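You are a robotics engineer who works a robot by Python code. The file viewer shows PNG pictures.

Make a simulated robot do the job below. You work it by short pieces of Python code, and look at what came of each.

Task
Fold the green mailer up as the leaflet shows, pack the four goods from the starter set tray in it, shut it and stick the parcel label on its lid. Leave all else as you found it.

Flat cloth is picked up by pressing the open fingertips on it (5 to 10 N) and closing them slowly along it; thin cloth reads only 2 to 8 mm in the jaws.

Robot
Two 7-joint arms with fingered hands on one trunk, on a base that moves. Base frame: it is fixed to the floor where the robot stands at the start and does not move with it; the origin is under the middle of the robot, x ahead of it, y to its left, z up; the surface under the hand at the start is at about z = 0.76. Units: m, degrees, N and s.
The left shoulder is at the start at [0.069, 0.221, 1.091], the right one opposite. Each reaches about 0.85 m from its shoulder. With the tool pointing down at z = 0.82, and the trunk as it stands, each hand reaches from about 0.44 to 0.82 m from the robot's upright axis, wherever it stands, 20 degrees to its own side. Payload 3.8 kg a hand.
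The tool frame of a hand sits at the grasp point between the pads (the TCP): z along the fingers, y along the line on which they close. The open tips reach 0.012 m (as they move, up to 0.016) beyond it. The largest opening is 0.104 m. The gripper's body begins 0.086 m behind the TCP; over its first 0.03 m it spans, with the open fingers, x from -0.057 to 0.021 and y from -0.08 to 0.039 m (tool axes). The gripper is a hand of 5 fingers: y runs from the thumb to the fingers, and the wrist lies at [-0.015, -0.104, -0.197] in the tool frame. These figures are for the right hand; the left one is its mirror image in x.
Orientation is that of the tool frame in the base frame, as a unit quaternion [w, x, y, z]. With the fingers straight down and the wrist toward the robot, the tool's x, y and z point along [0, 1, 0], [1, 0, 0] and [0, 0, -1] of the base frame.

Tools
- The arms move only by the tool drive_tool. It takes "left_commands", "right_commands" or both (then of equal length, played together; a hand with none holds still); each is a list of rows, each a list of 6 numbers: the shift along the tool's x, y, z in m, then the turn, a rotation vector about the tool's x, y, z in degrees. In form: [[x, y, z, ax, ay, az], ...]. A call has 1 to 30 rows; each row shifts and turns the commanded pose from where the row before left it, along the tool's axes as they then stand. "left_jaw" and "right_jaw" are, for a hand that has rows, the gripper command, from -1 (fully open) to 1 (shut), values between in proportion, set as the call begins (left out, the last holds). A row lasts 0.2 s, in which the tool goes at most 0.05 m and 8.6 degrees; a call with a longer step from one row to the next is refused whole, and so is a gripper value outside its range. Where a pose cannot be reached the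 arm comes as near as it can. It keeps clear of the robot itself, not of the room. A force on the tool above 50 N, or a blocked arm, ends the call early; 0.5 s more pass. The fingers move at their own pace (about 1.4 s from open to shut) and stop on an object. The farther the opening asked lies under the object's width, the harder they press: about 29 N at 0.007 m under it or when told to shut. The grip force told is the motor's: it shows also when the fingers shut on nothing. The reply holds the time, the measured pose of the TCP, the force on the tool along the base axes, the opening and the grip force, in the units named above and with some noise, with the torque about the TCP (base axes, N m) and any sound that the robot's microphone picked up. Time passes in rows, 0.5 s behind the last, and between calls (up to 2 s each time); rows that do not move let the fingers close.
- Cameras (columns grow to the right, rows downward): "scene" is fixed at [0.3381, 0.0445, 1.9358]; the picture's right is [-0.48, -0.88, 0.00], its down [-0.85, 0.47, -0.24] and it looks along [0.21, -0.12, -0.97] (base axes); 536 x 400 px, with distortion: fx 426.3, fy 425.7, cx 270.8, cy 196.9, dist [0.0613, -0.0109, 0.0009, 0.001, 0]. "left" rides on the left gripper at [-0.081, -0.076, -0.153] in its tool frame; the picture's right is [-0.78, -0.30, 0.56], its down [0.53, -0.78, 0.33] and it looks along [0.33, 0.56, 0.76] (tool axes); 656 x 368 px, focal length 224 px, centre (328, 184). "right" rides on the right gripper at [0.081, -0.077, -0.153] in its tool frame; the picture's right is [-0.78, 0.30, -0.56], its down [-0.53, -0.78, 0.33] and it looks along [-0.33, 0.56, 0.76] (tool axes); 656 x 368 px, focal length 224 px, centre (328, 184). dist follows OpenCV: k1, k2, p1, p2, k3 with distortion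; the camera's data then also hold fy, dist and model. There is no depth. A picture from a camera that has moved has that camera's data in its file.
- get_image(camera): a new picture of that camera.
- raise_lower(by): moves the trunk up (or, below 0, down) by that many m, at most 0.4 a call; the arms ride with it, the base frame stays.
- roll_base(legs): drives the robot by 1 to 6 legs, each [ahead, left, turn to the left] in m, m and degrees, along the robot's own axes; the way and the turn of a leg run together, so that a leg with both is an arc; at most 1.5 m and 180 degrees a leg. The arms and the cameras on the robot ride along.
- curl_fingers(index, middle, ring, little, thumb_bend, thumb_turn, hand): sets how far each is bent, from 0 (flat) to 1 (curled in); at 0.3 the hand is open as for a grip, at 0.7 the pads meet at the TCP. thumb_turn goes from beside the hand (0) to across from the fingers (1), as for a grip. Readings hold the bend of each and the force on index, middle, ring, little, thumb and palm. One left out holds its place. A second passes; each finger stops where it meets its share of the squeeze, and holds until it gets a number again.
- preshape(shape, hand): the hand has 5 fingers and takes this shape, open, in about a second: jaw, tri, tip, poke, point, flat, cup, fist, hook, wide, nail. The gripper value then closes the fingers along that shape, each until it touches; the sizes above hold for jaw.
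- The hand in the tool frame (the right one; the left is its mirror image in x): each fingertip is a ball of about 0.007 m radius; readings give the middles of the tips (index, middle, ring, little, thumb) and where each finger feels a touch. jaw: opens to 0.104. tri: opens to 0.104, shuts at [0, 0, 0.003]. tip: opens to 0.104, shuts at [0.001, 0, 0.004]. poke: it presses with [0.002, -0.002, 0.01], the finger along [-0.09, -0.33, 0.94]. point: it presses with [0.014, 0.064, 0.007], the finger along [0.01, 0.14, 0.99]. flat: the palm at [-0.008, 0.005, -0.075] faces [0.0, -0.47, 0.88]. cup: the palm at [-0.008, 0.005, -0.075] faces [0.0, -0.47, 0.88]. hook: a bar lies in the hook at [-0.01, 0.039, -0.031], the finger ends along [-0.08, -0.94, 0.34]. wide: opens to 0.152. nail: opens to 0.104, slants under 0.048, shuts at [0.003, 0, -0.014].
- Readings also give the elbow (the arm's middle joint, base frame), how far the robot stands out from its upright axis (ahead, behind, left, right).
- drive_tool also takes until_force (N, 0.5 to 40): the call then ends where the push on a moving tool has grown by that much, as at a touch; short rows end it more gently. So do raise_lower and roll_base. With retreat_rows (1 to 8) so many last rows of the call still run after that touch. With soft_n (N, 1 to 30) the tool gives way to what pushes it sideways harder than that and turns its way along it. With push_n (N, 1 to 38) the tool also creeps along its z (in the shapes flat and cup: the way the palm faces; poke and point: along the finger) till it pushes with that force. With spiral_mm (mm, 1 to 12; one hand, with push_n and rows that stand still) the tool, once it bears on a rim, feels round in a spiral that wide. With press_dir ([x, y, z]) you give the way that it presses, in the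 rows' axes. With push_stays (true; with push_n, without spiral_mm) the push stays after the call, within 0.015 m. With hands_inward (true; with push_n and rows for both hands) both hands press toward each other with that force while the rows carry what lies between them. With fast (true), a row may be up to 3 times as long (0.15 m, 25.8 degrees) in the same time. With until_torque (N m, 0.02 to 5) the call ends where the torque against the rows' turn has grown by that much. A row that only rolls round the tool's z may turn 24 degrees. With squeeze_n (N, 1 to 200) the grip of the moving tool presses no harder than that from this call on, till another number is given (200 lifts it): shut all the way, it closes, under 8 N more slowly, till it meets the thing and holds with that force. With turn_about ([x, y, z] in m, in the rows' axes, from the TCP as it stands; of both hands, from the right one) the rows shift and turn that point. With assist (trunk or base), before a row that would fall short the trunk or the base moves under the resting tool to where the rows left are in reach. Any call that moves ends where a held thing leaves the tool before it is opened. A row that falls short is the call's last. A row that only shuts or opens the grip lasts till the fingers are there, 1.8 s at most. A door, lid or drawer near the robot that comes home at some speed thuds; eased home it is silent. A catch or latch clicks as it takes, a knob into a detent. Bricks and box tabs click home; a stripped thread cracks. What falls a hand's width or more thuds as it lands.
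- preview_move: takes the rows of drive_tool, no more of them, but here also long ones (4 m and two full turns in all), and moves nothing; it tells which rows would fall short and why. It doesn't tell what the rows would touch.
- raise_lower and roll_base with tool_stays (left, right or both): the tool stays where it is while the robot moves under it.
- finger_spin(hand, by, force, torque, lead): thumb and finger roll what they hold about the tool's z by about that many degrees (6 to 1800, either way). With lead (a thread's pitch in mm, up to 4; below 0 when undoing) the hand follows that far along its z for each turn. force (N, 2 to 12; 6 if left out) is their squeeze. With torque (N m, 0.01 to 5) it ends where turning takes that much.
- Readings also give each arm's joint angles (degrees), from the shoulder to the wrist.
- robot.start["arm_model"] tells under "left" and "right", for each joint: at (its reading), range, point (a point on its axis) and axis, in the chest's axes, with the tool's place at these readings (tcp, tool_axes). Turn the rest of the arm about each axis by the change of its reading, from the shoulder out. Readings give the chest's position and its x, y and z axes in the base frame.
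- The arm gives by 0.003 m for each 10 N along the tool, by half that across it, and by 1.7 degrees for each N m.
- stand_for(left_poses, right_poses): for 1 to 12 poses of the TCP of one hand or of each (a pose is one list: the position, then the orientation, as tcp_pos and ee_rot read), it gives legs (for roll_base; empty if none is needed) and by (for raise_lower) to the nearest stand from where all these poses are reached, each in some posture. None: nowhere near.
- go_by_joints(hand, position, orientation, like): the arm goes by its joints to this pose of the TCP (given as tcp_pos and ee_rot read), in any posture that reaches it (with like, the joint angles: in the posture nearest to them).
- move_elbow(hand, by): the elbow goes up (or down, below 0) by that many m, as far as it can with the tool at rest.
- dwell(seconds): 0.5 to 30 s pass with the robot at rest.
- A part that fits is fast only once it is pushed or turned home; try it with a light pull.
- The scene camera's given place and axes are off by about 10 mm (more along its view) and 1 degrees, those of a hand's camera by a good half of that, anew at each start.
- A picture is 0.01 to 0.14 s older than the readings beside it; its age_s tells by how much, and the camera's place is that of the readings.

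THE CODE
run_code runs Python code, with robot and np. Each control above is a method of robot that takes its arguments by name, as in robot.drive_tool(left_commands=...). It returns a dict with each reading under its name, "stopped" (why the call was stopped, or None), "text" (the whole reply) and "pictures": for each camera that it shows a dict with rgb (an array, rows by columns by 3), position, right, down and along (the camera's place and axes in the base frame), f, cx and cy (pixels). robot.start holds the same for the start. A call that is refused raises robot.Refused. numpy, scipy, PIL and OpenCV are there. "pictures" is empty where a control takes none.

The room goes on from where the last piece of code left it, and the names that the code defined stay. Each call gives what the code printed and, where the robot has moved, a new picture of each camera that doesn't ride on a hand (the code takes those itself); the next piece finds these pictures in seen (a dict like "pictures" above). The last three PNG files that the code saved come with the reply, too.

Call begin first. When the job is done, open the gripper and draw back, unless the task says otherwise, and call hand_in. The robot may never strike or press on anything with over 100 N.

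Request:
begin()

```text
The code runs in /workdir/runs/start0.
clock: 0.0
left_tcp_pos: [0.4841, 0.0518, 0.9885]
left_ee_rot: [0.0, 0.707, 0.707, 0.0]
left_force: [-0.3, 0.5, 0.0]
left_wrist_torque: [-0.02, 0.02, -0.01]
left_width: 0.1039
left_gripper_force: 0.1
left_shape: jaw
left_bend: [0.3, 0.3, 0.3, 0.3, 0.3, 0.97]
left_finger forces: [0.0, 0.1, 0.0, 0.0, 0.0, 0.1]
left_fingertips: [[-0.0065, 0.0579, 0.0026], [0.0108, 0.0592, 0.0037], [0.0277, 0.0597, -0.0005], [0.0426, 0.0563, -0.0189], [0.0001, -0.0584, 0.0026]]
left_joint angles: [76.7, 26.0, -48.3, 120.8, 42.1, -115.2, 62.2]
left_elbow: [0.3244, 0.33, 0.9924]
right_tcp_pos: [0.3962, -0.3165, 0.9569]
right_ee_rot: [-0.001, 0.707, 0.707, -0.001]
right_force: [0.2, -0.3, -0.3]
right_wrist_torque: [-0.03, 0.0, 0.03]
right_width: 0.1039
right_gripper_force: 0.2
right_shape: jaw
right_bend: [0.3, 0.3, 0.3, 0.3, 0.3, 0.97]
right_finger forces: [0.0, 0.0, 0.1, 0.1, 0.1, 0.0]
right_fingertips: [[0.0055, 0.0577, 0.0022], [-0.0108, 0.0585, 0.0032], [-0.0282, 0.0597, -0.0005], [-0.0436, 0.0563, -0.0187], [-0.0007, -0.0585, 0.0017]]
right_joint angles: [41.1, 130.3, -26.4, 142.6, 92.5, -38.1, 44.2]
right_elbow: [0.0079, -0.4513, 1.2583]
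trunk travel left (down, up): [-0.175, 0.281]
robot x, y, heading: [0.0002, -0.0003, 0.1]
stands out: [0.56, 0.316, 0.395, 0.531]
chest position: [0.0306, 0.0006, 1.0988]
chest axes: [[0.9785, 0.0, -0.2061], [0.0, 1.0, 0.0001], [0.2061, -0.0001, 0.9785]]
at 0 s; pictures: scene
```

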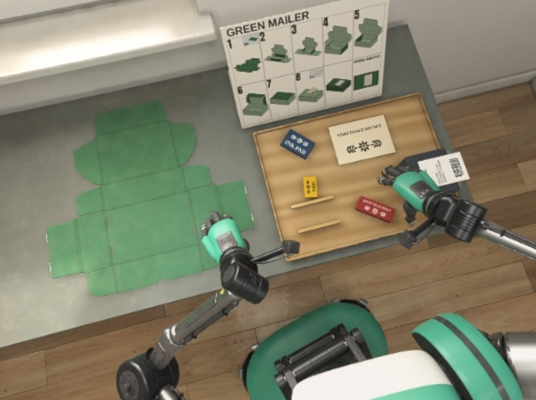

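```python
from PIL import Image
import cv2, json
print(robot.start.keys())
print(robot.start['arm_model'])
def save(p,name,scale=1,crop=None):
    im=Image.fromarray(p['rgb'] if isinstance(p,dict) else p)
    if crop: im=im.crop(crop)
    if scale!=1: im=im.resize((int(im.width*scale),int(im.height*scale)),Image.LANCZOS)
    im.save(name)
s=robot.get_image(camera='scene')
print(s.keys())
```

```text
dict_keys(['stopped', 'text', 'clock', 'left_tcp_pos', 'left_ee_rot', 'left_force', 'left_wrist_torque', 'left_width', 'left_gripper_force', 'left_shape', 'left_bend', 'left_finger forces', 'left_fingertips', 'left_joint angles', 'left_elbow', 'right_tcp_pos', 'right_ee_rot', 'right_force', 'right_wrist_torque', 'right_width', 'right_gripper_force', 'right_shape', 'right_bend', 'right_finger forces', 'right_fingertips', 'right_joint angles', 'right_elbow', 'trunk travel left (down, up)', 'robot x, y, heading', 'stands out', 'chest position', 'chest axes', 'pictures', 'arm_model'])
{'left': {'at': [76.72, 26.02, -48.26, 120.77, 42.09, -115.17, 62.19], 'range': [[-66.0, 170.0], [-23.0, 147.0], [-147.0, 147.0], [2.0, 144.0], [-164.0, 164.0], [-115.0, 115.0], [-172.0, 172.0]], 'point': [[0.0397, 0.1521, 0.0002], [0.0397, 0.2212, 0.0002], [0.1163, 0.2596, -0.0179], [0.3091, 0.3294, -0.0431], [0.334, 0.2464, 0.0231], [0.3245, 0.0679, 0.1564], [0.3659, 0.0679, 0.1202]], 'axis': [[0.0, -1.0, 0.0001], [0.2295, 0.0001, 0.9733], [-0.8747, -0.4386, 0.2062], [0.113, -0.5983, -0.7932], [0.0426, 0.8005, -0.5978], [-0.5816, -0.4666, -0.6664], [-0.7534, -0.0001, 0.6576]], 'slides': [False, False, False, False, False, False, False], 'tcp': [0.4673, 0.0529, -0.0151], 'tool_axes': [[-0.0002, 1.0, 0.0], [0.9786, 0.0002, 0.2059], [0.2059, 0.0, -0.9786]]}, 'right': {'at': [41.12, 130.29, -26.44, 142.57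, 92.52, -38.12, 44.2], 'range': [[-66.0, 170.0], [-23.0, 147.0], [-147.0, 147.0], [2.0, 144.0], [-164.0, 164.0], [-115.0, 115.0], [-172.0, 172.0]], 'point': [[0.0397, -0.152, 0.0002], [0.0397, -0.221, 0.0002], [0.0024, -0.2879, 0.0429], [-0.058, -0.4523, 0.1523], [0.0482, -0.4276, 0.1496], [0.2452, -0.3315, 0.1085], [0.2867, -0.3315, 0.0723]], 'axis': [[0.0, -1.0, 0.0001], [-0.7531, 0.0, -0.6579], [-0.4254, -0.7627, 0.4871], [-0.1139, 0.5791, 0.8073], [0.8835, 0.4306, -0.1842], [0.4589, -0.717, 0.5247], [0.753, 0.0004, -0.658]], 'slides': [False, False, False, False, False, False, False], 'tcp': [0.388, -0.3164, -0.0631], 'tool_axes': [[-0.0002, 1.0, 0.0003], [0.9787, 0.0001, 0.2053], [0.2053, 0.0004, -0.9787]]}}
dict_keys(['stopped', 'text', 'taken', 'pictures'])
at 0 s; pictures: none, as the robot has not moved
```

```python
print(s['text'], s['pictures'].keys())
p=s['pictures']['scene']; print({k:v for k,v in p.items() if k!='rgb'})
save(p,'a.png',3)
for c in ['left','right']:
    q=robot.get_image(camera=c)['pictures'][c]; save(q,c+'.png',2); print({k:v for k,v in q.items() if k!='rgb'})
```

```text
taken dict_keys(['scene'])
{'position': array([0.3381, 0.0445, 1.9358]), 'right': array([-0.4795, -0.8775,  0.    ]), 'down': array([-0.8516,  0.4653, -0.2413]), 'along': array([ 0.2118, -0.1157, -0.9704]), 'f': 426.3, 'cx': 270.8, 'cy': 196.9, 'fy': 425.7, 'dist': array([ 0.0613, -0.0109,  0.0009,  0.001 ,  0.    ]), 'model': 'radial', 'age_s': 0.044}
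{'position': array([ 0.4079, -0.0286,  1.1401]), 'right': array([-0.2961, -0.7762, -0.5567]), 'down': array([-0.7773,  0.5345, -0.3319]), 'along': array([ 0.5552,  0.3345, -0.7615]), 'f': 223.9, 'cx': 328.0, 'cy': 184.0, 'age_s': 0.047}
{'position': array([ 0.3193, -0.2364,  1.1095]), 'right': array([ 0.297 , -0.7763,  0.556 ]), 'down': array([-0.7766, -0.5351, -0.3324]), 'along': array([ 0.5555, -0.3331, -0.7618]), 'f': 223.9, 'cx': 328.0, 'cy': 184.0, 'age_s': 0.041}
at 0 s; pictures: a.png, left.png, right.png
```

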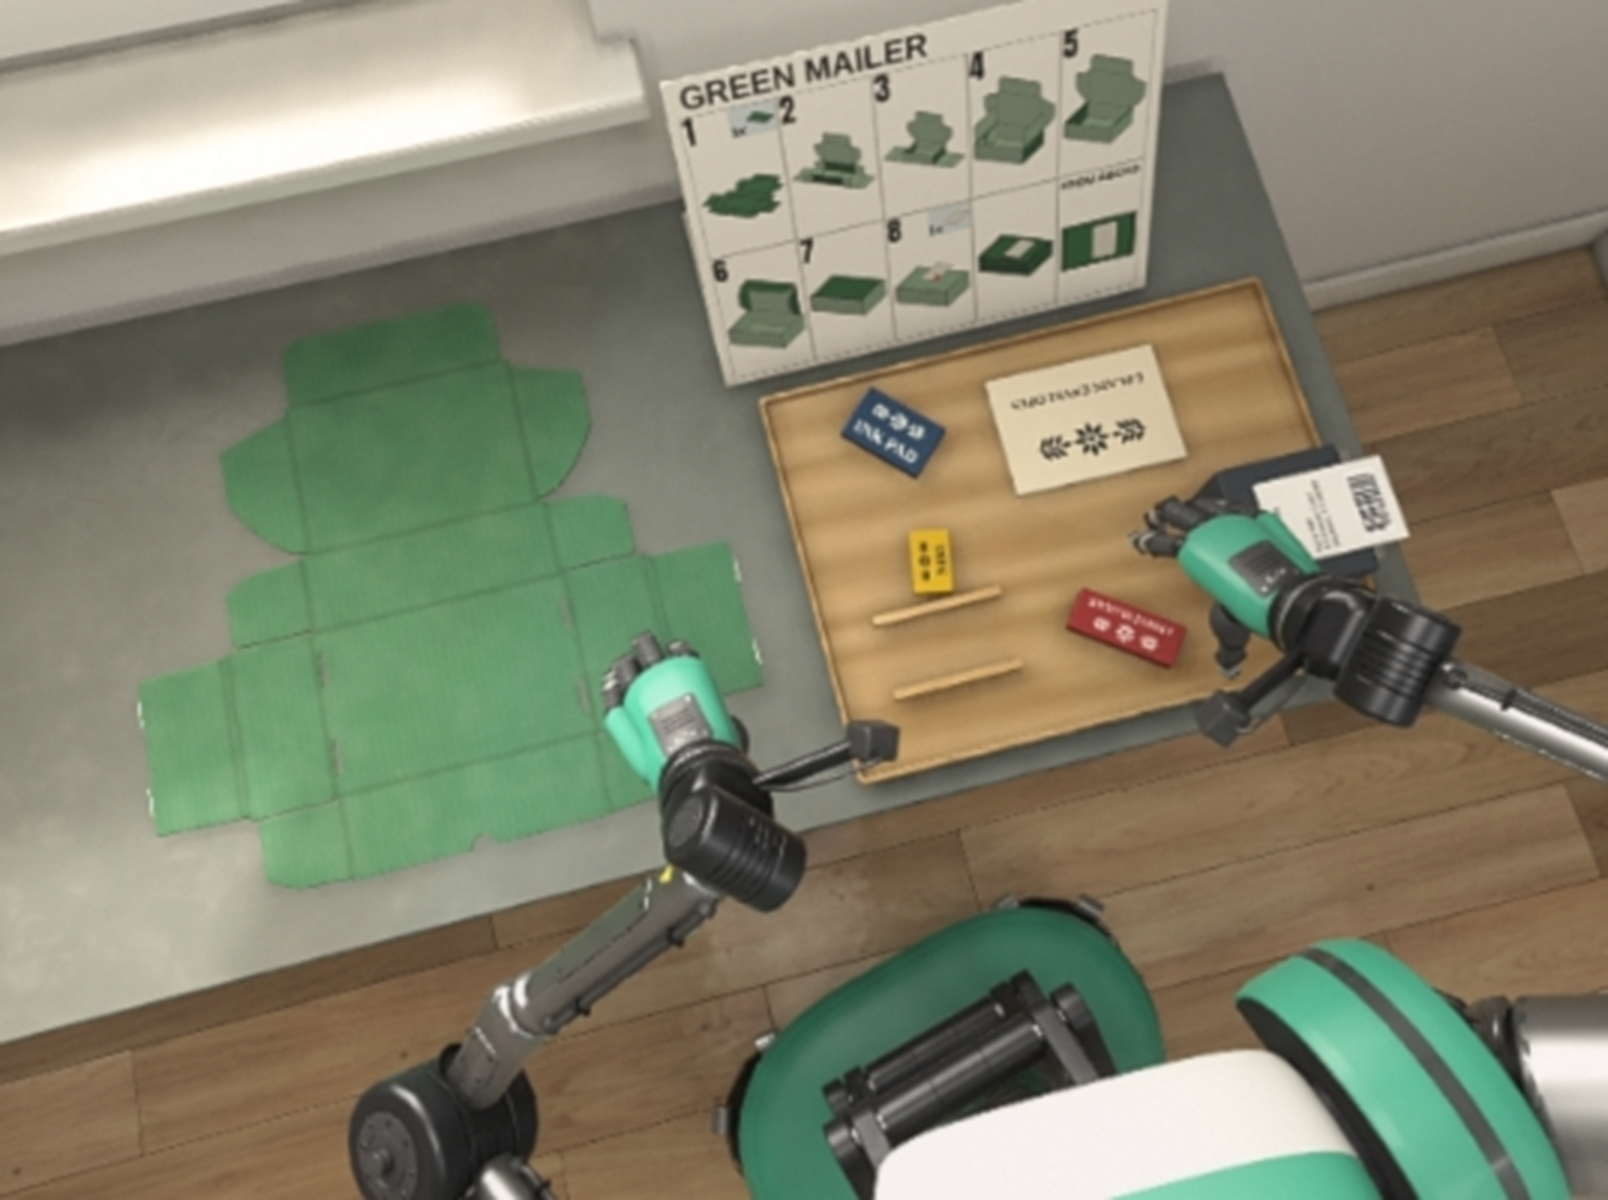

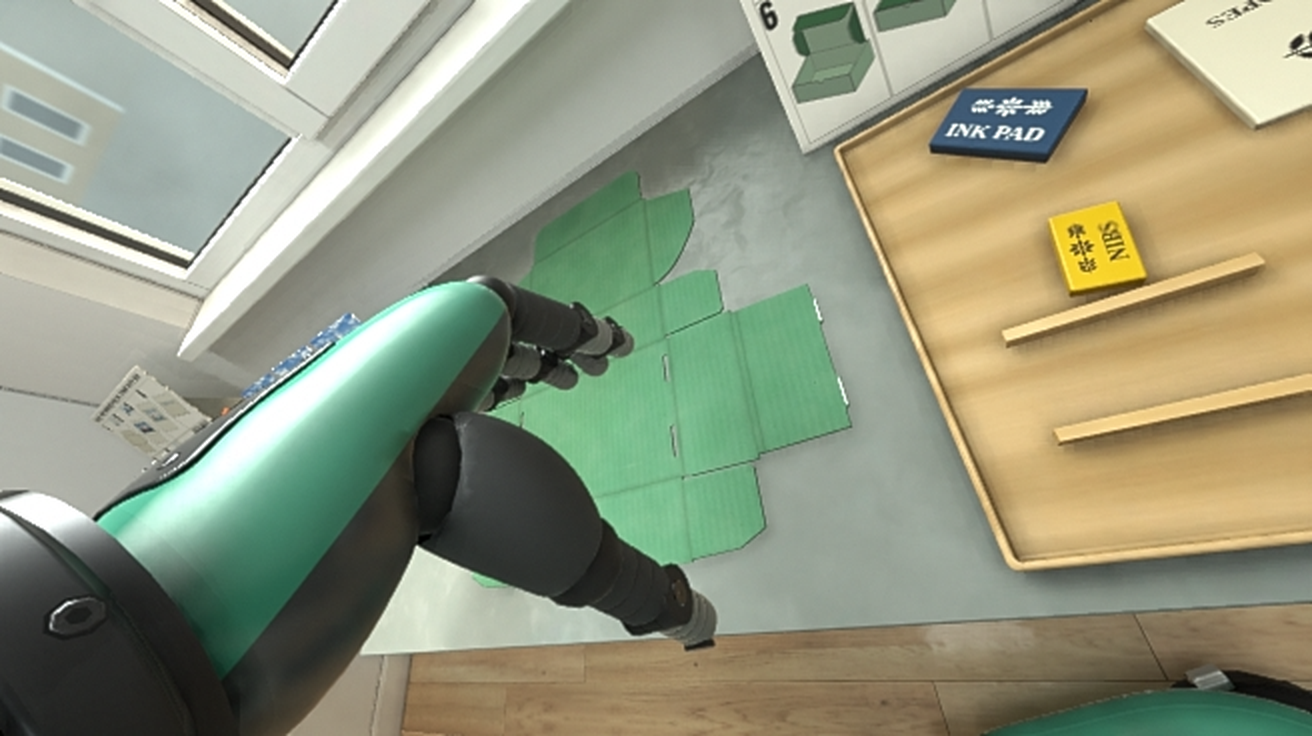

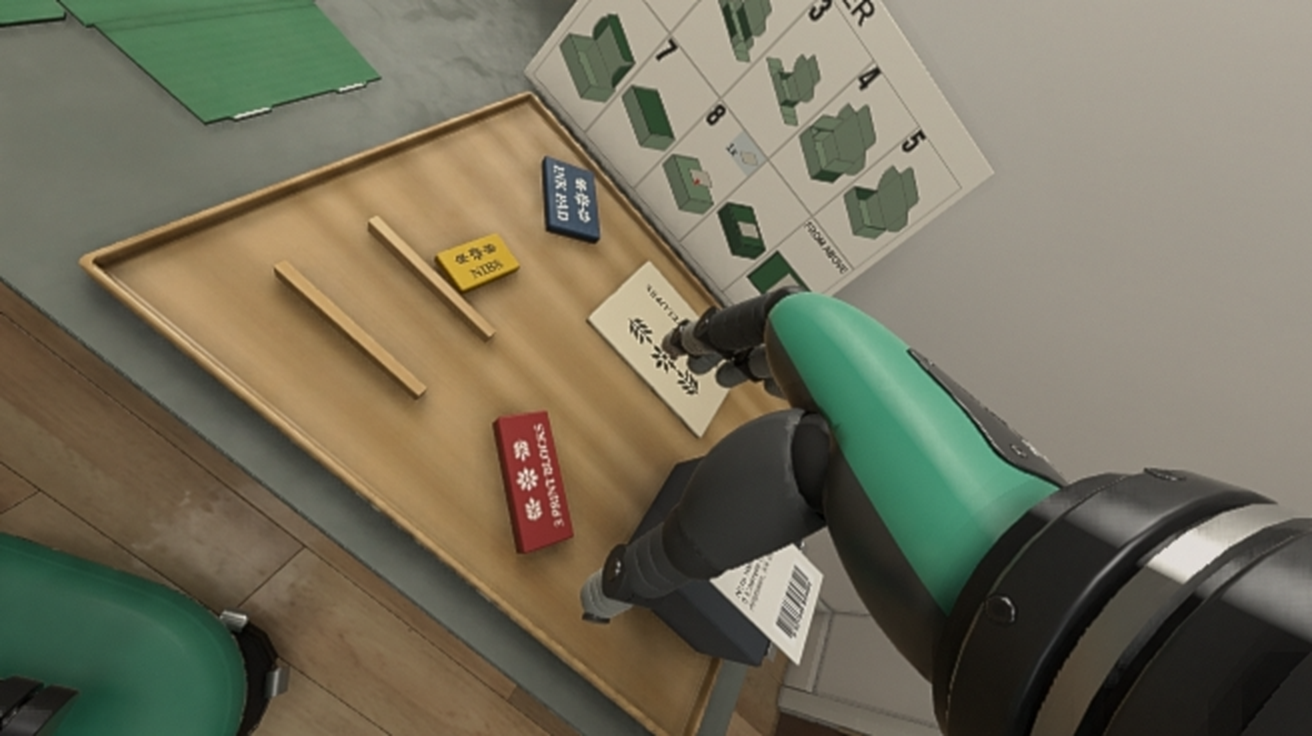

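```python
from scipy.spatial.transform import Rotation as Rot, Slerp
import time
np.set_printoptions(precision=4,suppress=True,linewidth=150)
ST=dict(robot.start)
def upd(r):
    global ST
    for k,v in r.items():
        ST[k]=v
    return r
def q2R(q): return Rot.from_quat([q[1],q[2],q[3],q[0]]).as_matrix()
def R2q(R):
    q=Rot.from_matrix(R).as_quat(); return [q[3],q[0],q[1],q[2]]
def pose(h): return np.array(ST[h+'_tcp_pos'],float), q2R(ST[h+'_ee_rot'])
def ray(p,u,v):
    if 'dist' in p and p['dist'] is not None:
        K=np.array([[p['f'],0,p['cx']],[0,p.get('fy',p['f']),p['cy']],[0,0,1]])
        x,y=cv2.undistortPoints(np.array([[[u,v]]],float),K,np.array(p['dist'],float))[0,0]
    else:
        x=(u-p['cx'])/p['f']; y=(v-p['cy'])/p['f']
    d=np.array(p['along'])+x*np.array(p['right'])+y*np.array(p['down'])
    return np.array(p['position']),d/np.linalg.norm(d)
def onz(p,u,v,z):
    o,d=ray(p,u,v); return o+d*(z-o[2])/d[2]
def proj(p,X):
    X=np.atleast_2d(X)-p['position']
    c=np.stack([X@p['right'],X@p['down'],X@p['along']],1)
    x=c[:,0]/c[:,2]; y=c[:,1]/c[:,2]
    if 'dist' in p and p['dist'] is not None:
        k1,k2,p1,p2,k3=p['dist']; r2=x*x+y*y; f=1+k1*r2+k2*r2**2+k3*r2**3
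        x,y=x*f+2*p1*x*y+p2*(r2+2*x*x), y*f+p1*(r2+2*y*y)+2*p2*x*y
    return np.stack([p['f']*x+p['cx'],p.get('fy',p['f'])*y+p['cy']],1)
def tri(obs):
    A=np.zeros((3,3));b=np.zeros(3)
    for p,u,v in obs:
        o,d=ray(p,u,v); M=np.eye(3)-np.outer(d,d); A+=M;b+=M@o
    X=np.linalg.solve(A,b)
    return X,[float(np.linalg.norm(np.cross(X-ray(p,u,v)[0],ray(p,u,v)[1]))) for p,u,v in obs]
def pic(c): return robot.get_image(camera=c)['pictures'][c]
S0=p
def s3(u,v): return ((u+.5)/3-.5,(v+.5)/3-.5)
pts={'base_fl':(338,800),'base_fr':(598,733),'base_bl':(312,632),'base_br':(565,573),'lidhinge_l':(302,557),'lidhinge_r':(546,500),'lidfront_l':(288,410),'lidfront_r':(508,362),'tuck_l':(285,345),'tuck_r':(490,303),'front_l':(352,878),'front_r':(612,812),'sideL_f':(246,818),'sideL_b':(225,660),'innerL_f':(158,836),'innerL_b':(138,685),'innerR_b':(730,542),'innerR_f':(762,686),'tray1':(760,398),'tray2':(1258,280),'tray3':(862,783),'leafl':(727,385),'leafr':(1145,287),'tab1':(0,1042),'tab2':(1415,590),'tab3':(1222,73),'tabb':(0,345),'ink':(893,432),'nibs':(931,562),'env':(1087,420),'blocks':(1127,627)}
for k,(u,v) in pts.items(): print(k,onz(S0,*s3(u,v),0.76))
```

```text
base_fl [0.6305 0.3739 0.76  ]
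base_fr [0.5721 0.1425 0.76  ]
base_bl [0.7851 0.3332 0.76  ]
base_br [0.7239 0.1024 0.76  ]
lidhinge_l [0.8566 0.3126 0.76  ]
lidhinge_r [0.7981 0.0865 0.76  ]
lidfront_l [0.9999 0.2652 0.76  ]
lidfront_r [0.9447 0.0567 0.76  ]
tuck_l [1.0642 0.2406 0.76  ]
tuck_r [1.0104 0.045  0.76  ]
front_l [0.5612 0.3902 0.76  ]
front_r [0.5016 0.1631 0.76  ]
sideL_f [0.6553 0.4513 0.76  ]
sideL_b [0.7987 0.413  0.76  ]
innerL_f [0.678  0.5244 0.76  ]
innerL_b [0.8146 0.4902 0.76  ]
innerR_b [ 0.676  -0.0492  0.76  ]
innerR_f [ 0.5383 -0.0104  0.76  ]
tray1 [ 0.7924 -0.1438  0.76  ]
tray2 [ 0.6639 -0.6385  0.76  ]
tray3 [ 0.4156 -0.0483  0.76  ]
leafl [ 0.8201 -0.1217  0.76  ]
leafr [ 0.7118 -0.5371  0.76  ]
tab1 [0.5804 0.7004 0.76  ]
tab2 [ 0.3268 -0.59    0.76  ]
tab3 [ 0.879  -0.7332  0.76  ]
tabb [1.1919 0.4799 0.76  ]
ink [ 0.6987 -0.2411  0.76  ]
nibs [ 0.5667 -0.2079  0.76  ]
env [ 0.6185 -0.4129  0.76  ]
blocks [ 0.424  -0.3372  0.76  ]
at 0 s; pictures: none, as the robot has not moved
```

```python
def Rz(a): return Rot.from_euler('z',a,degrees=True).as_matrix()
def Ry(a): return Rot.from_euler('y',a,degrees=True).as_matrix()
def Rx(a): return Rot.from_euler('x',a,degrees=True).as_matrix()
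def Rax(ax,a): 
    ax=np.array(ax,float); return Rot.from_rotvec(ax/np.linalg.norm(ax)*np.radians(a)).as_matrix()
RD=np.array([[0,1,0],[1,0,0],[0,0,-1]],float).T
def rowof(p0,R0,p1,R1):
    return list(R0.T@(p1-p0))+list(np.degrees(Rot.from_matrix(R0.T@R1).as_rotvec()))
def nsteps(a,b,ds,da):
    return max(1,int(np.ceil(np.linalg.norm(b[0]-a[0])/ds-1e-6)),int(np.ceil(np.degrees(Rot.from_matrix(a[1].T@b[1]).magnitude())/da-1e-6)))
def interp(a,b,n):
    rv=Rot.from_matrix(a[1].T@b[1]).as_rotvec()
    return [(a[0]+(b[0]-a[0])*i/n, a[1]@Rot.from_rotvec(rv*i/n).as_matrix()) for i in range(1,n+1)]
def mkrows(way,ds=0.03,da=7,start=None):
    # way: {hand:[(p,R),...]} equal lengths
    cur={h:(start[h] if start else pose(h)) for h in way}; rows={h:[] for h in way}
    n=len(next(iter(way.values())))
    for i in range(n):
        tg={h:(np.array(way[h][i][0],float) if way[h][i][0] is not None else cur[h][0], way[h][i][1] if way[h][i][1] is not None else cur[h][1]) for h in way}
        k=max(nsteps(cur[h],tg[h],ds,da) for h in way)
        for h in way:
            for q in interp(cur[h],tg[h],k):
                rows[h].append([float(x) for x in rowof(*cur[h],*q)]); cur[h]=q
    return rows
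def brief(r,hs=('left','right')):
    for h in hs:
        print(h,'p',np.array(r[h+'_tcp_pos']),'F',r[h+'_force'],'w',r[h+'_width'],'g',r[h+'_gripper_force'],'ff',r[h+'_finger forces'],'j',r[h+'_joint angles'])
    if r.get('stopped'): print('STOPPED:',r['stopped'])
    extra=[l for l in r['text'].split('\n') if not any(l.startswith(k) for k in ('left_','right_','clock','trunk travel','robot x','stands out','chest '))]
    if extra: print(' | '.join(extra))
def go(way,ds=0.03,da=7,quiet=False,hold=0,**kw):
    rows=mkrows(way,ds,da)
    for h in rows: rows[h]+= [[0]*6]*hold
    n=len(next(iter(rows.values())))
    nc=int(np.ceil(n/30)); sz=int(np.ceil(n/nc))
    for i in range(0,n,sz):
        r=upd(robot.drive_tool(**{h+'_commands':rows[h][i:i+sz] for h in rows},**kw))
        if r['stopped']: break
    if not quiet or r['stopped']: brief(r,list(way))
    return r
def mv(h,p=None,R=None,**kw): return go({h:[(p,R)]},**kw)
def prev(way,start=None):
    rows=mkrows(way,ds=10,da=170,start=start)
    r=robot.preview_move(**{h+'_commands':rows[h] for h in rows}); print(r['text']); return r
CAMR=np.array([0.081,-0.077,-0.153]); CAML=np.array([-0.081,-0.076,-0.153])
Rt=Rz(-25)@Ry(-35)@RD
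pt=np.array([0.60,-0.42,0.96])
print(pt+Rt@CAMR, Rt@np.array([-0.33,0.56,0.76]))
r=prev({'right':[(pt,Rt)]}); print(r.keys())
```

```text
[ 0.4975 -0.2828  1.0412] [ 0.6714 -0.6772 -0.3014]
every row is in reach
right fingertips at the last pose, as now bent (base frame): [[0.647, -0.435, 0.992], [0.642, -0.451, 0.992], [0.632, -0.466, 0.995], [0.615, -0.474, 1.009], [0.558, -0.4, 0.925]]
dict_keys(['stopped', 'text', 'every row is in reach', 'right fingertips at the last pose, as now bent (base frame)', 'pictures'])
at 0 s; pictures: scene
```

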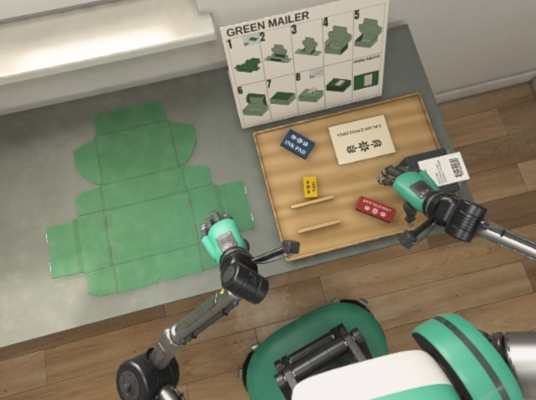

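```python
R0img=pic('right')
print(tri([(S0,*s3(1167,-3)),(R0img,993/2,172/2)]))
print(tri([(S0,*s3(727,385)),(R0img,525/2,73/2)]))
Rt=Rz(0)@Ry(-20)@RD
pt=np.array([0.64,-0.36,0.95])
r=mv('right',pt,Rt)
R1=pic('right'); save(R1,'right.png',2.4)
```

```text
(array([ 0.8429, -0.559 ,  1.0175]), [0.002604571845093834, 0.002604571845093766])
(array([ 0.8192, -0.1169,  0.7536]), [0.006441546552615552, 0.006441546552615585])
right p [ 0.639  -0.3615  0.9505] F [0.4, -0.2, 0.4] w 0.1038 g 0.0 ff [0.0, 0.1, 0.1, 0.0, 0.0, 0.0] j [-20.4, 120.0, 19.0, 103.2, 57.8, -23.1, 64.6]
right joints allow a turn about the tool's z of: [140.0, -120.0]
at 2 s; pictures: scene, right.png
```

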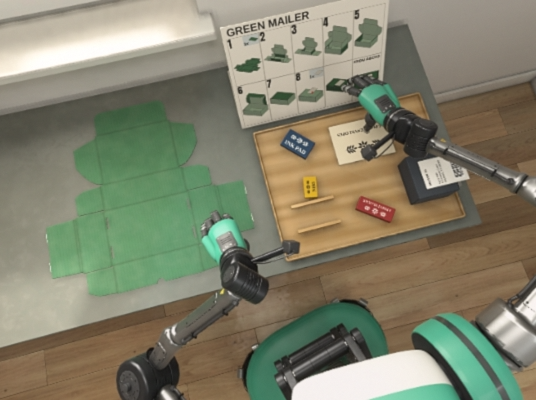

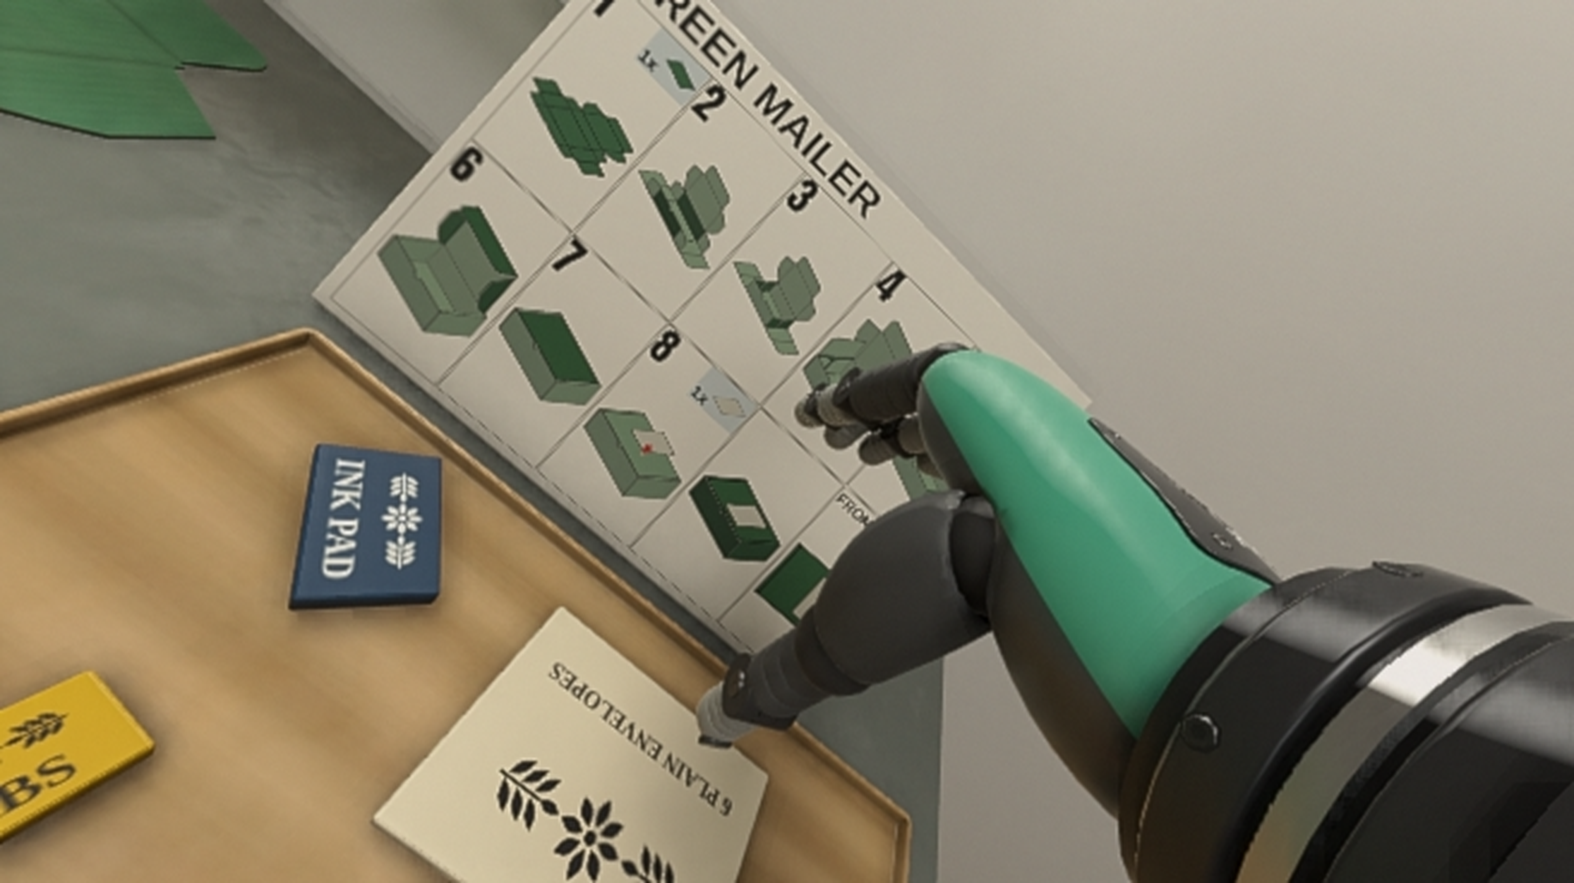

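```python
Lo=np.array([0.8192,-0.119,0.757]); Lu=np.array([0.712,-0.537,0.757])-Lo; Lu/=np.linalg.norm(Lu)
Lv=np.array([0.8429,-0.559,1.0175])-Lo; Lv-=Lu*(Lv@Lu); print(np.linalg.norm(Lv)); Lv/=np.linalg.norm(Lv); Ln=np.cross(Lu,Lv); print(Lu,Lv,Ln)
def rect(p,o,u,v,ur,vr,res):
    us=np.arange(ur[0],ur[1],res); vs=np.arange(vr[1],vr[0],-res)
    U,V=np.meshgrid(us,vs); X=o+U[...,None]*u+V[...,None]*v
    uv=proj(p,X.reshape(-1,3)).reshape(U.shape+(2,)).astype(np.float32)
    return cv2.remap(p['rgb'],uv[...,0],uv[...,1],cv2.INTER_CUBIC)
def avgpic(c,n=3):
    ps=[pic(c) for i in range(n)]; q=dict(ps[-1]); q['rgb']=np.mean([x['rgb'].astype(float) for x in ps],0).astype(np.uint8); return q
Rt=Rz(-25)@Ry(-10)@RD
cam=np.array([0.66,-0.24,1.02]); pt=cam-Rt@CAMR
for f in ST['right_fingertips']: print((pt+Rt@np.array(f)-Lo)@Ln)
print(pt)
r=prev({'right':[(pt,Rt)]})
```

```text
0.2921531187689324
[-0.2484 -0.9687  0.    ] [ 0.4385 -0.1125  0.8917] [-0.8637  0.2215  0.4527]
0.0436850189666057
0.04513695277344789
0.049266488873078246
0.06534734035283458
0.13615751833448014
[ 0.7186 -0.3567  0.8827]
every row is in reach
right fingertips at the last pose, as now bent (base frame): [[0.775, -0.374, 0.89], [0.769, -0.39, 0.889], [0.761, -0.405, 0.893], [0.75, -0.416, 0.912], [0.668, -0.331, 0.871]]
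at 2 s; pictures: scene
```

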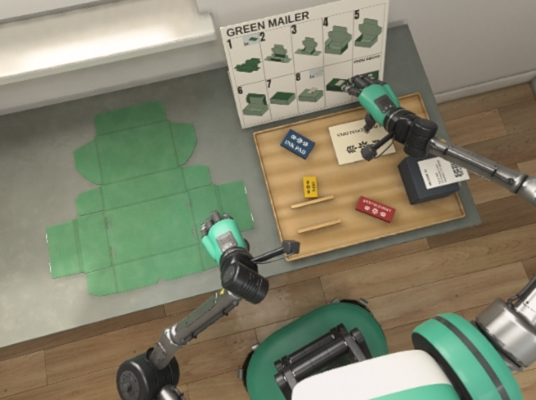

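```python
Rt=Rz(-25)@Ry(-28)@RD
cam=np.array([0.655,-0.23,1.03]); pt=cam-Rt@CAMR
print([(pt+Rt@np.array(f)-Lo)@Ln for f in ST['right_fingertips']],pt)
assert min((pt+Rt@np.array(f)-Lo)@Ln for f in ST['right_fingertips'])>0.035
r=mv('right',pt,Rt)
R2=avgpic('right'); save(R2,'right.png',2)
save(rect(R2,Lo,Lu,Lv,(-0.01,0.45),(-0.01,0.31),0.0003),'a.png')
```

```text
[np.float64(0.05172983557617163), np.float64(0.05314717948145951), np.float64(0.05833318140991198), np.float64(0.07753440381783078), np.float64(0.11837387178001539)] [ 0.7475 -0.3625  0.9311]
right p [ 0.7494 -0.3622  0.9305] F [-0.4, 0.1, 1.2] w 0.1038 g 0.0 ff [0.1, 0.0, 0.1, 0.0, 0.0, 0.0] j [-49.5, 140.1, 38.8, 80.2, 40.6, -44.1, 100.4]
right joints allow a turn about the tool's z of: [40.0, -40.0]
at 4 s; pictures: scene, right.png, a.png
```

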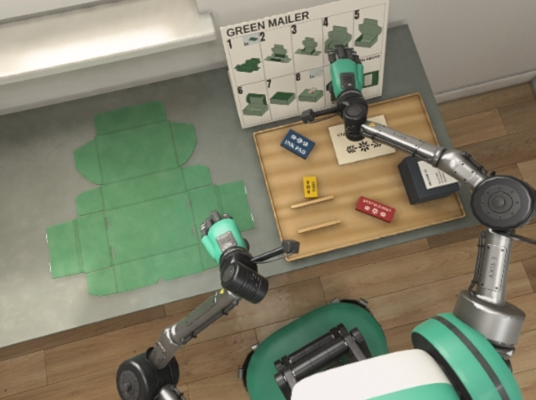

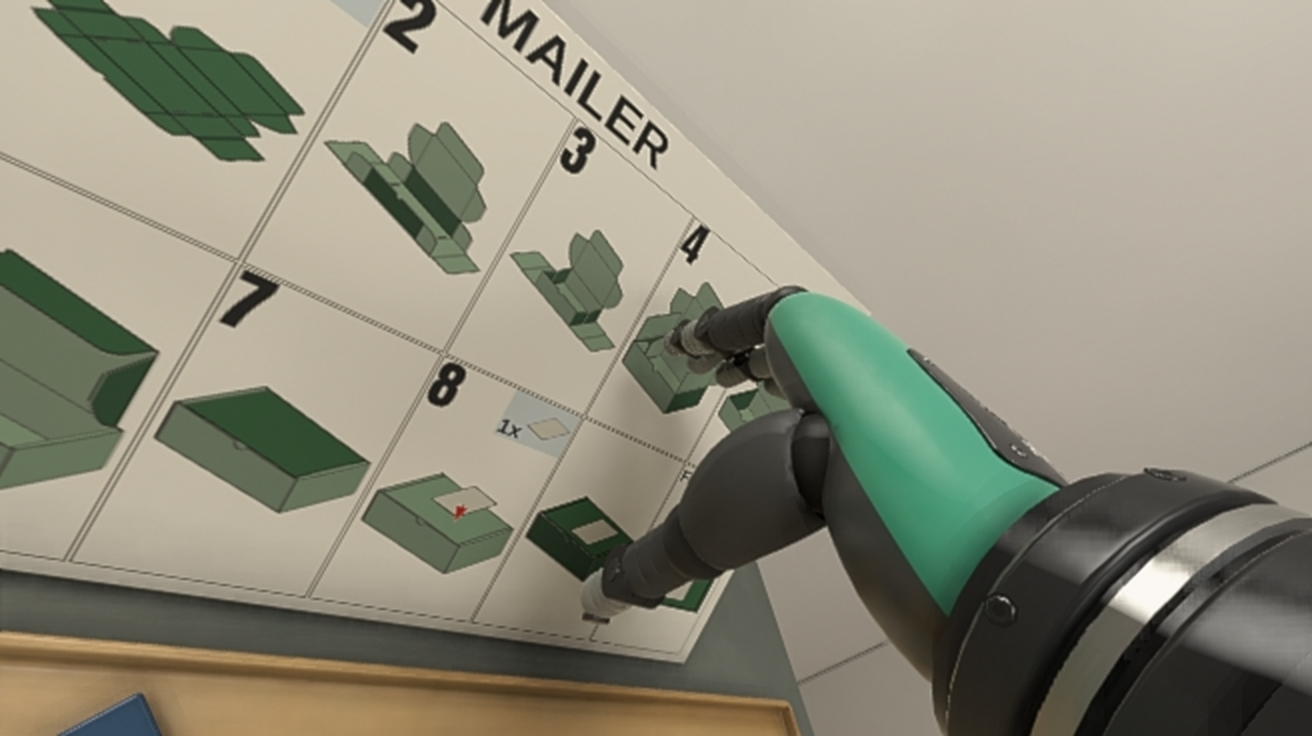

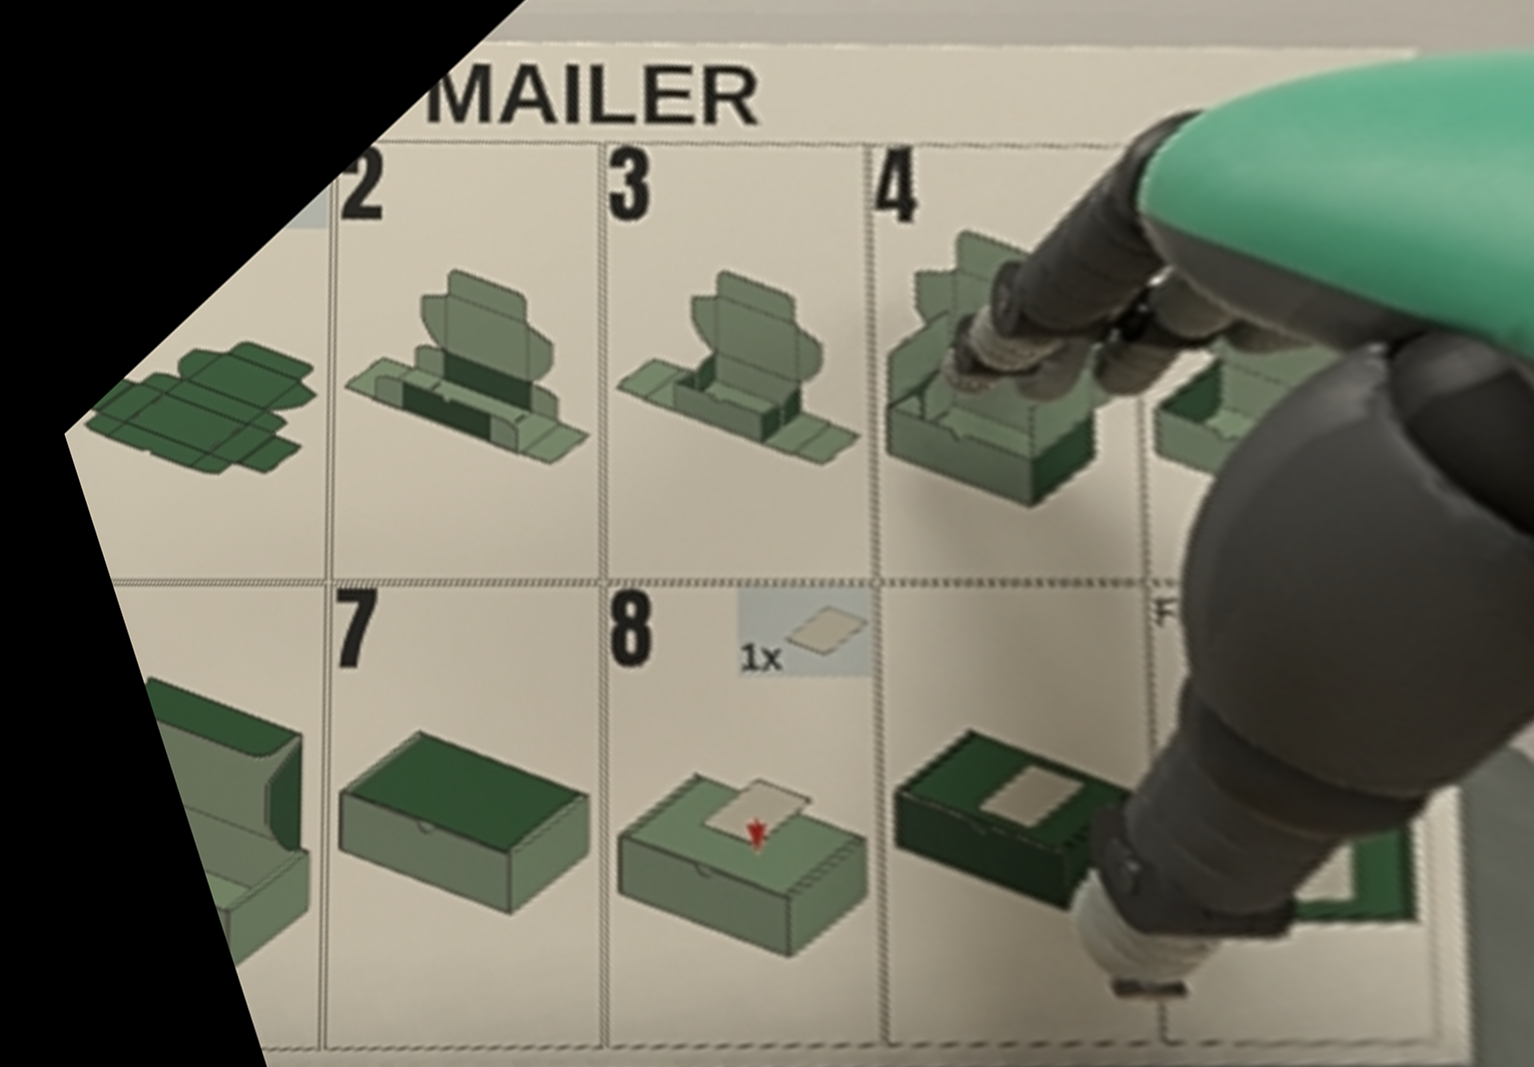

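```python
pt2=pt+Lu*0.17+Ln*0.015
prev({'right':[(pt2,Rt)]})
r=mv('right',pt2,Rt)
R3=avgpic('right')
save(rect(R3,Lo,Lu,Lv,(0.1,0.45),(-0.01,0.31),0.00027),'a.png')
```

```text
every row is in reach
right fingertips at the last pose, as now bent (base frame): [[0.743, -0.539, 0.963], [0.737, -0.555, 0.963], [0.728, -0.57, 0.966], [0.712, -0.579, 0.982], [0.646, -0.501, 0.909]]
right p [ 0.6916 -0.5215  0.9372] F [-0.6, -0.2, 0.0] w 0.1038 g 0.0 ff [0.0, 0.0, 0.1, 0.1, 0.0, 0.1] j [-39.2, 118.9, 30.2, 82.0, 37.2, -30.0, 88.2]
right joints allow a turn about the tool's z of: [100.0, -80.0]
at 6 s; pictures: scene, a.png
```

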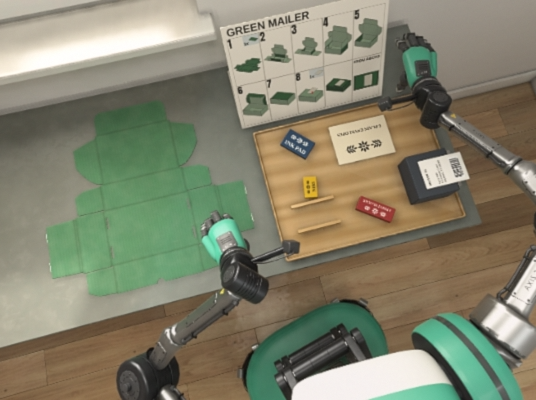

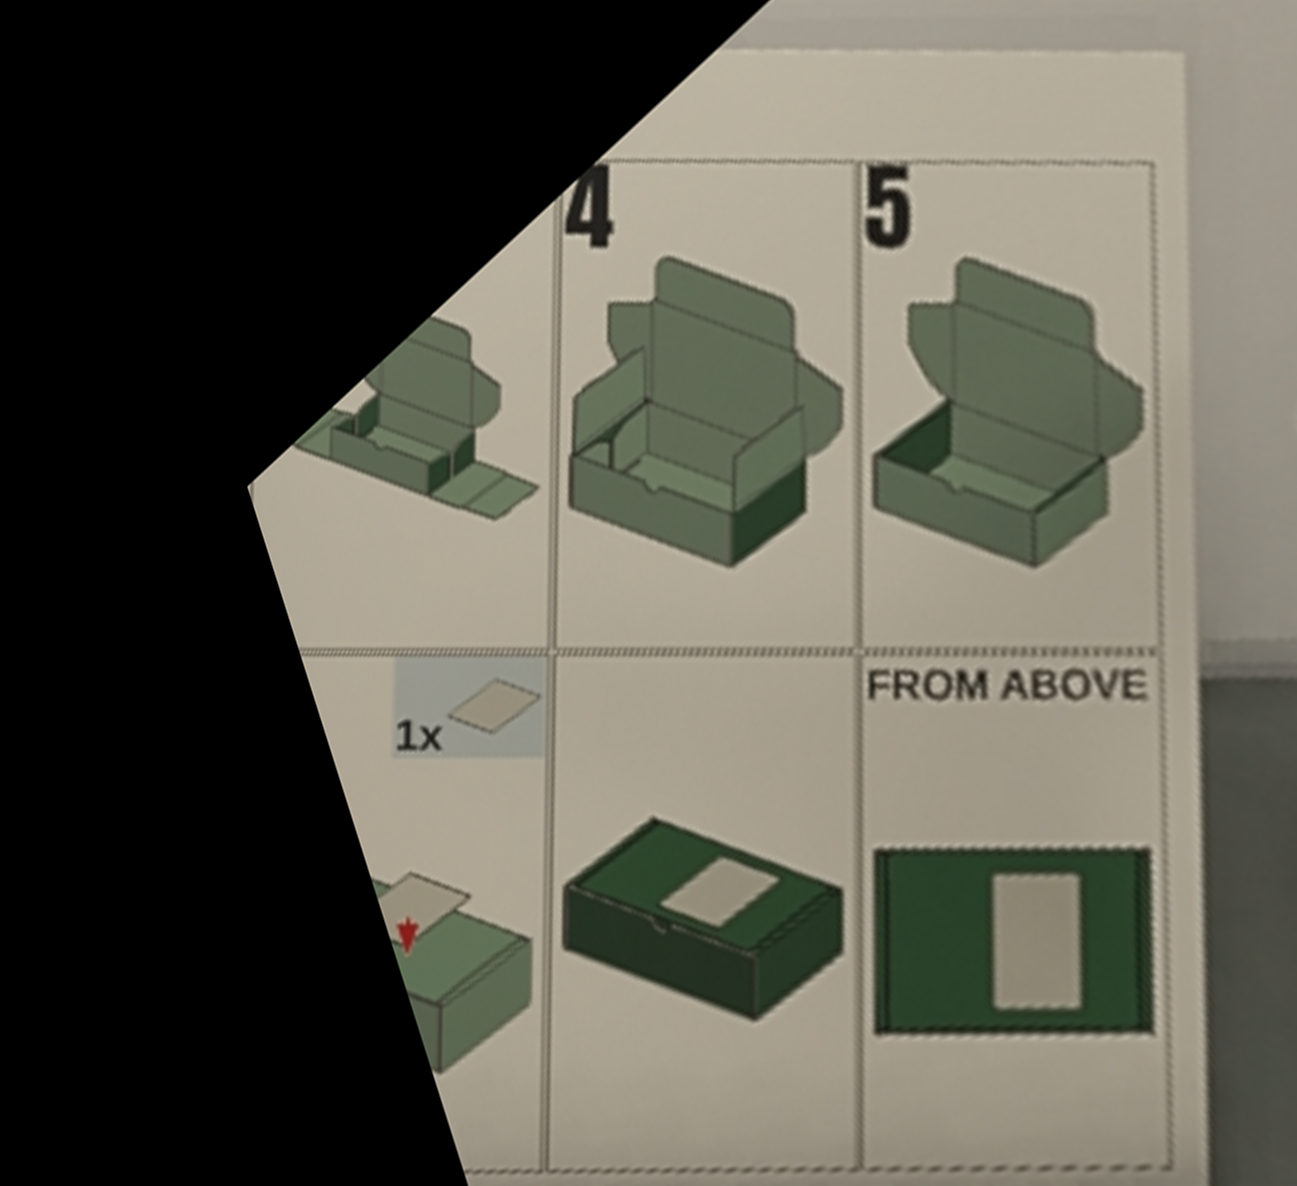

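```python
r=mv('right',[0.50,-0.50,0.99],Rz(-12)@RD)
R4=avgpic('right'); save(R4,'right.png',2.4)
S1=avgpic('scene',4)
EX=np.array([1.,0,0]);EY=np.array([0,1.,0]);EZ=np.array([0,0,1.])
def top(p,z,xr,yr,res,grid=0.05,o=np.zeros(3),ex=EX,ey=EY):
    im=rect(p,o+np.array([0,0,z]),-ey,ex,(-yr[1],-yr[0]),xr,res).copy()
    if grid:
        for x in np.arange(np.ceil(xr[0]/grid)*grid,xr[1],grid):
            v=int(round((xr[1]-x)/res)); cv2.putText(im,'%.2f'%x,(0,v),0,0.45,(255,255,0),1)
            for y in np.arange(np.ceil(yr[0]/grid)*grid,yr[1],grid):
                u=int(round((yr[1]-y)/res)); cv2.drawMarker(im,(u,v),(255,0,0),0,5,1)
        for y in np.arange(np.ceil(yr[0]/grid)*grid,yr[1],grid):
            u=int(round((yr[1]-y)/res)); cv2.putText(im,'%.2f'%y,(u-15,12),0,0.4,(255,255,0),1)
    return im
save(top(S1,0.76,(0.2,1.3),(-0.8,0.8),0.001,0.1),'a.png')
```

```text
right p [ 0.501  -0.5002  0.9915] F [-0.4, -0.3, -0.7] w 0.1039 g 0.0 ff [0.0, 0.1, 0.1, 0.1, 0.1, 0.0] j [34.9, 106.4, -18.7, 102.4, 92.6, -56.7, 22.0]
right joints allow a turn about the tool's z of: [160.0, -90.0]
at 7 s; pictures: scene, right.png, a.png
```

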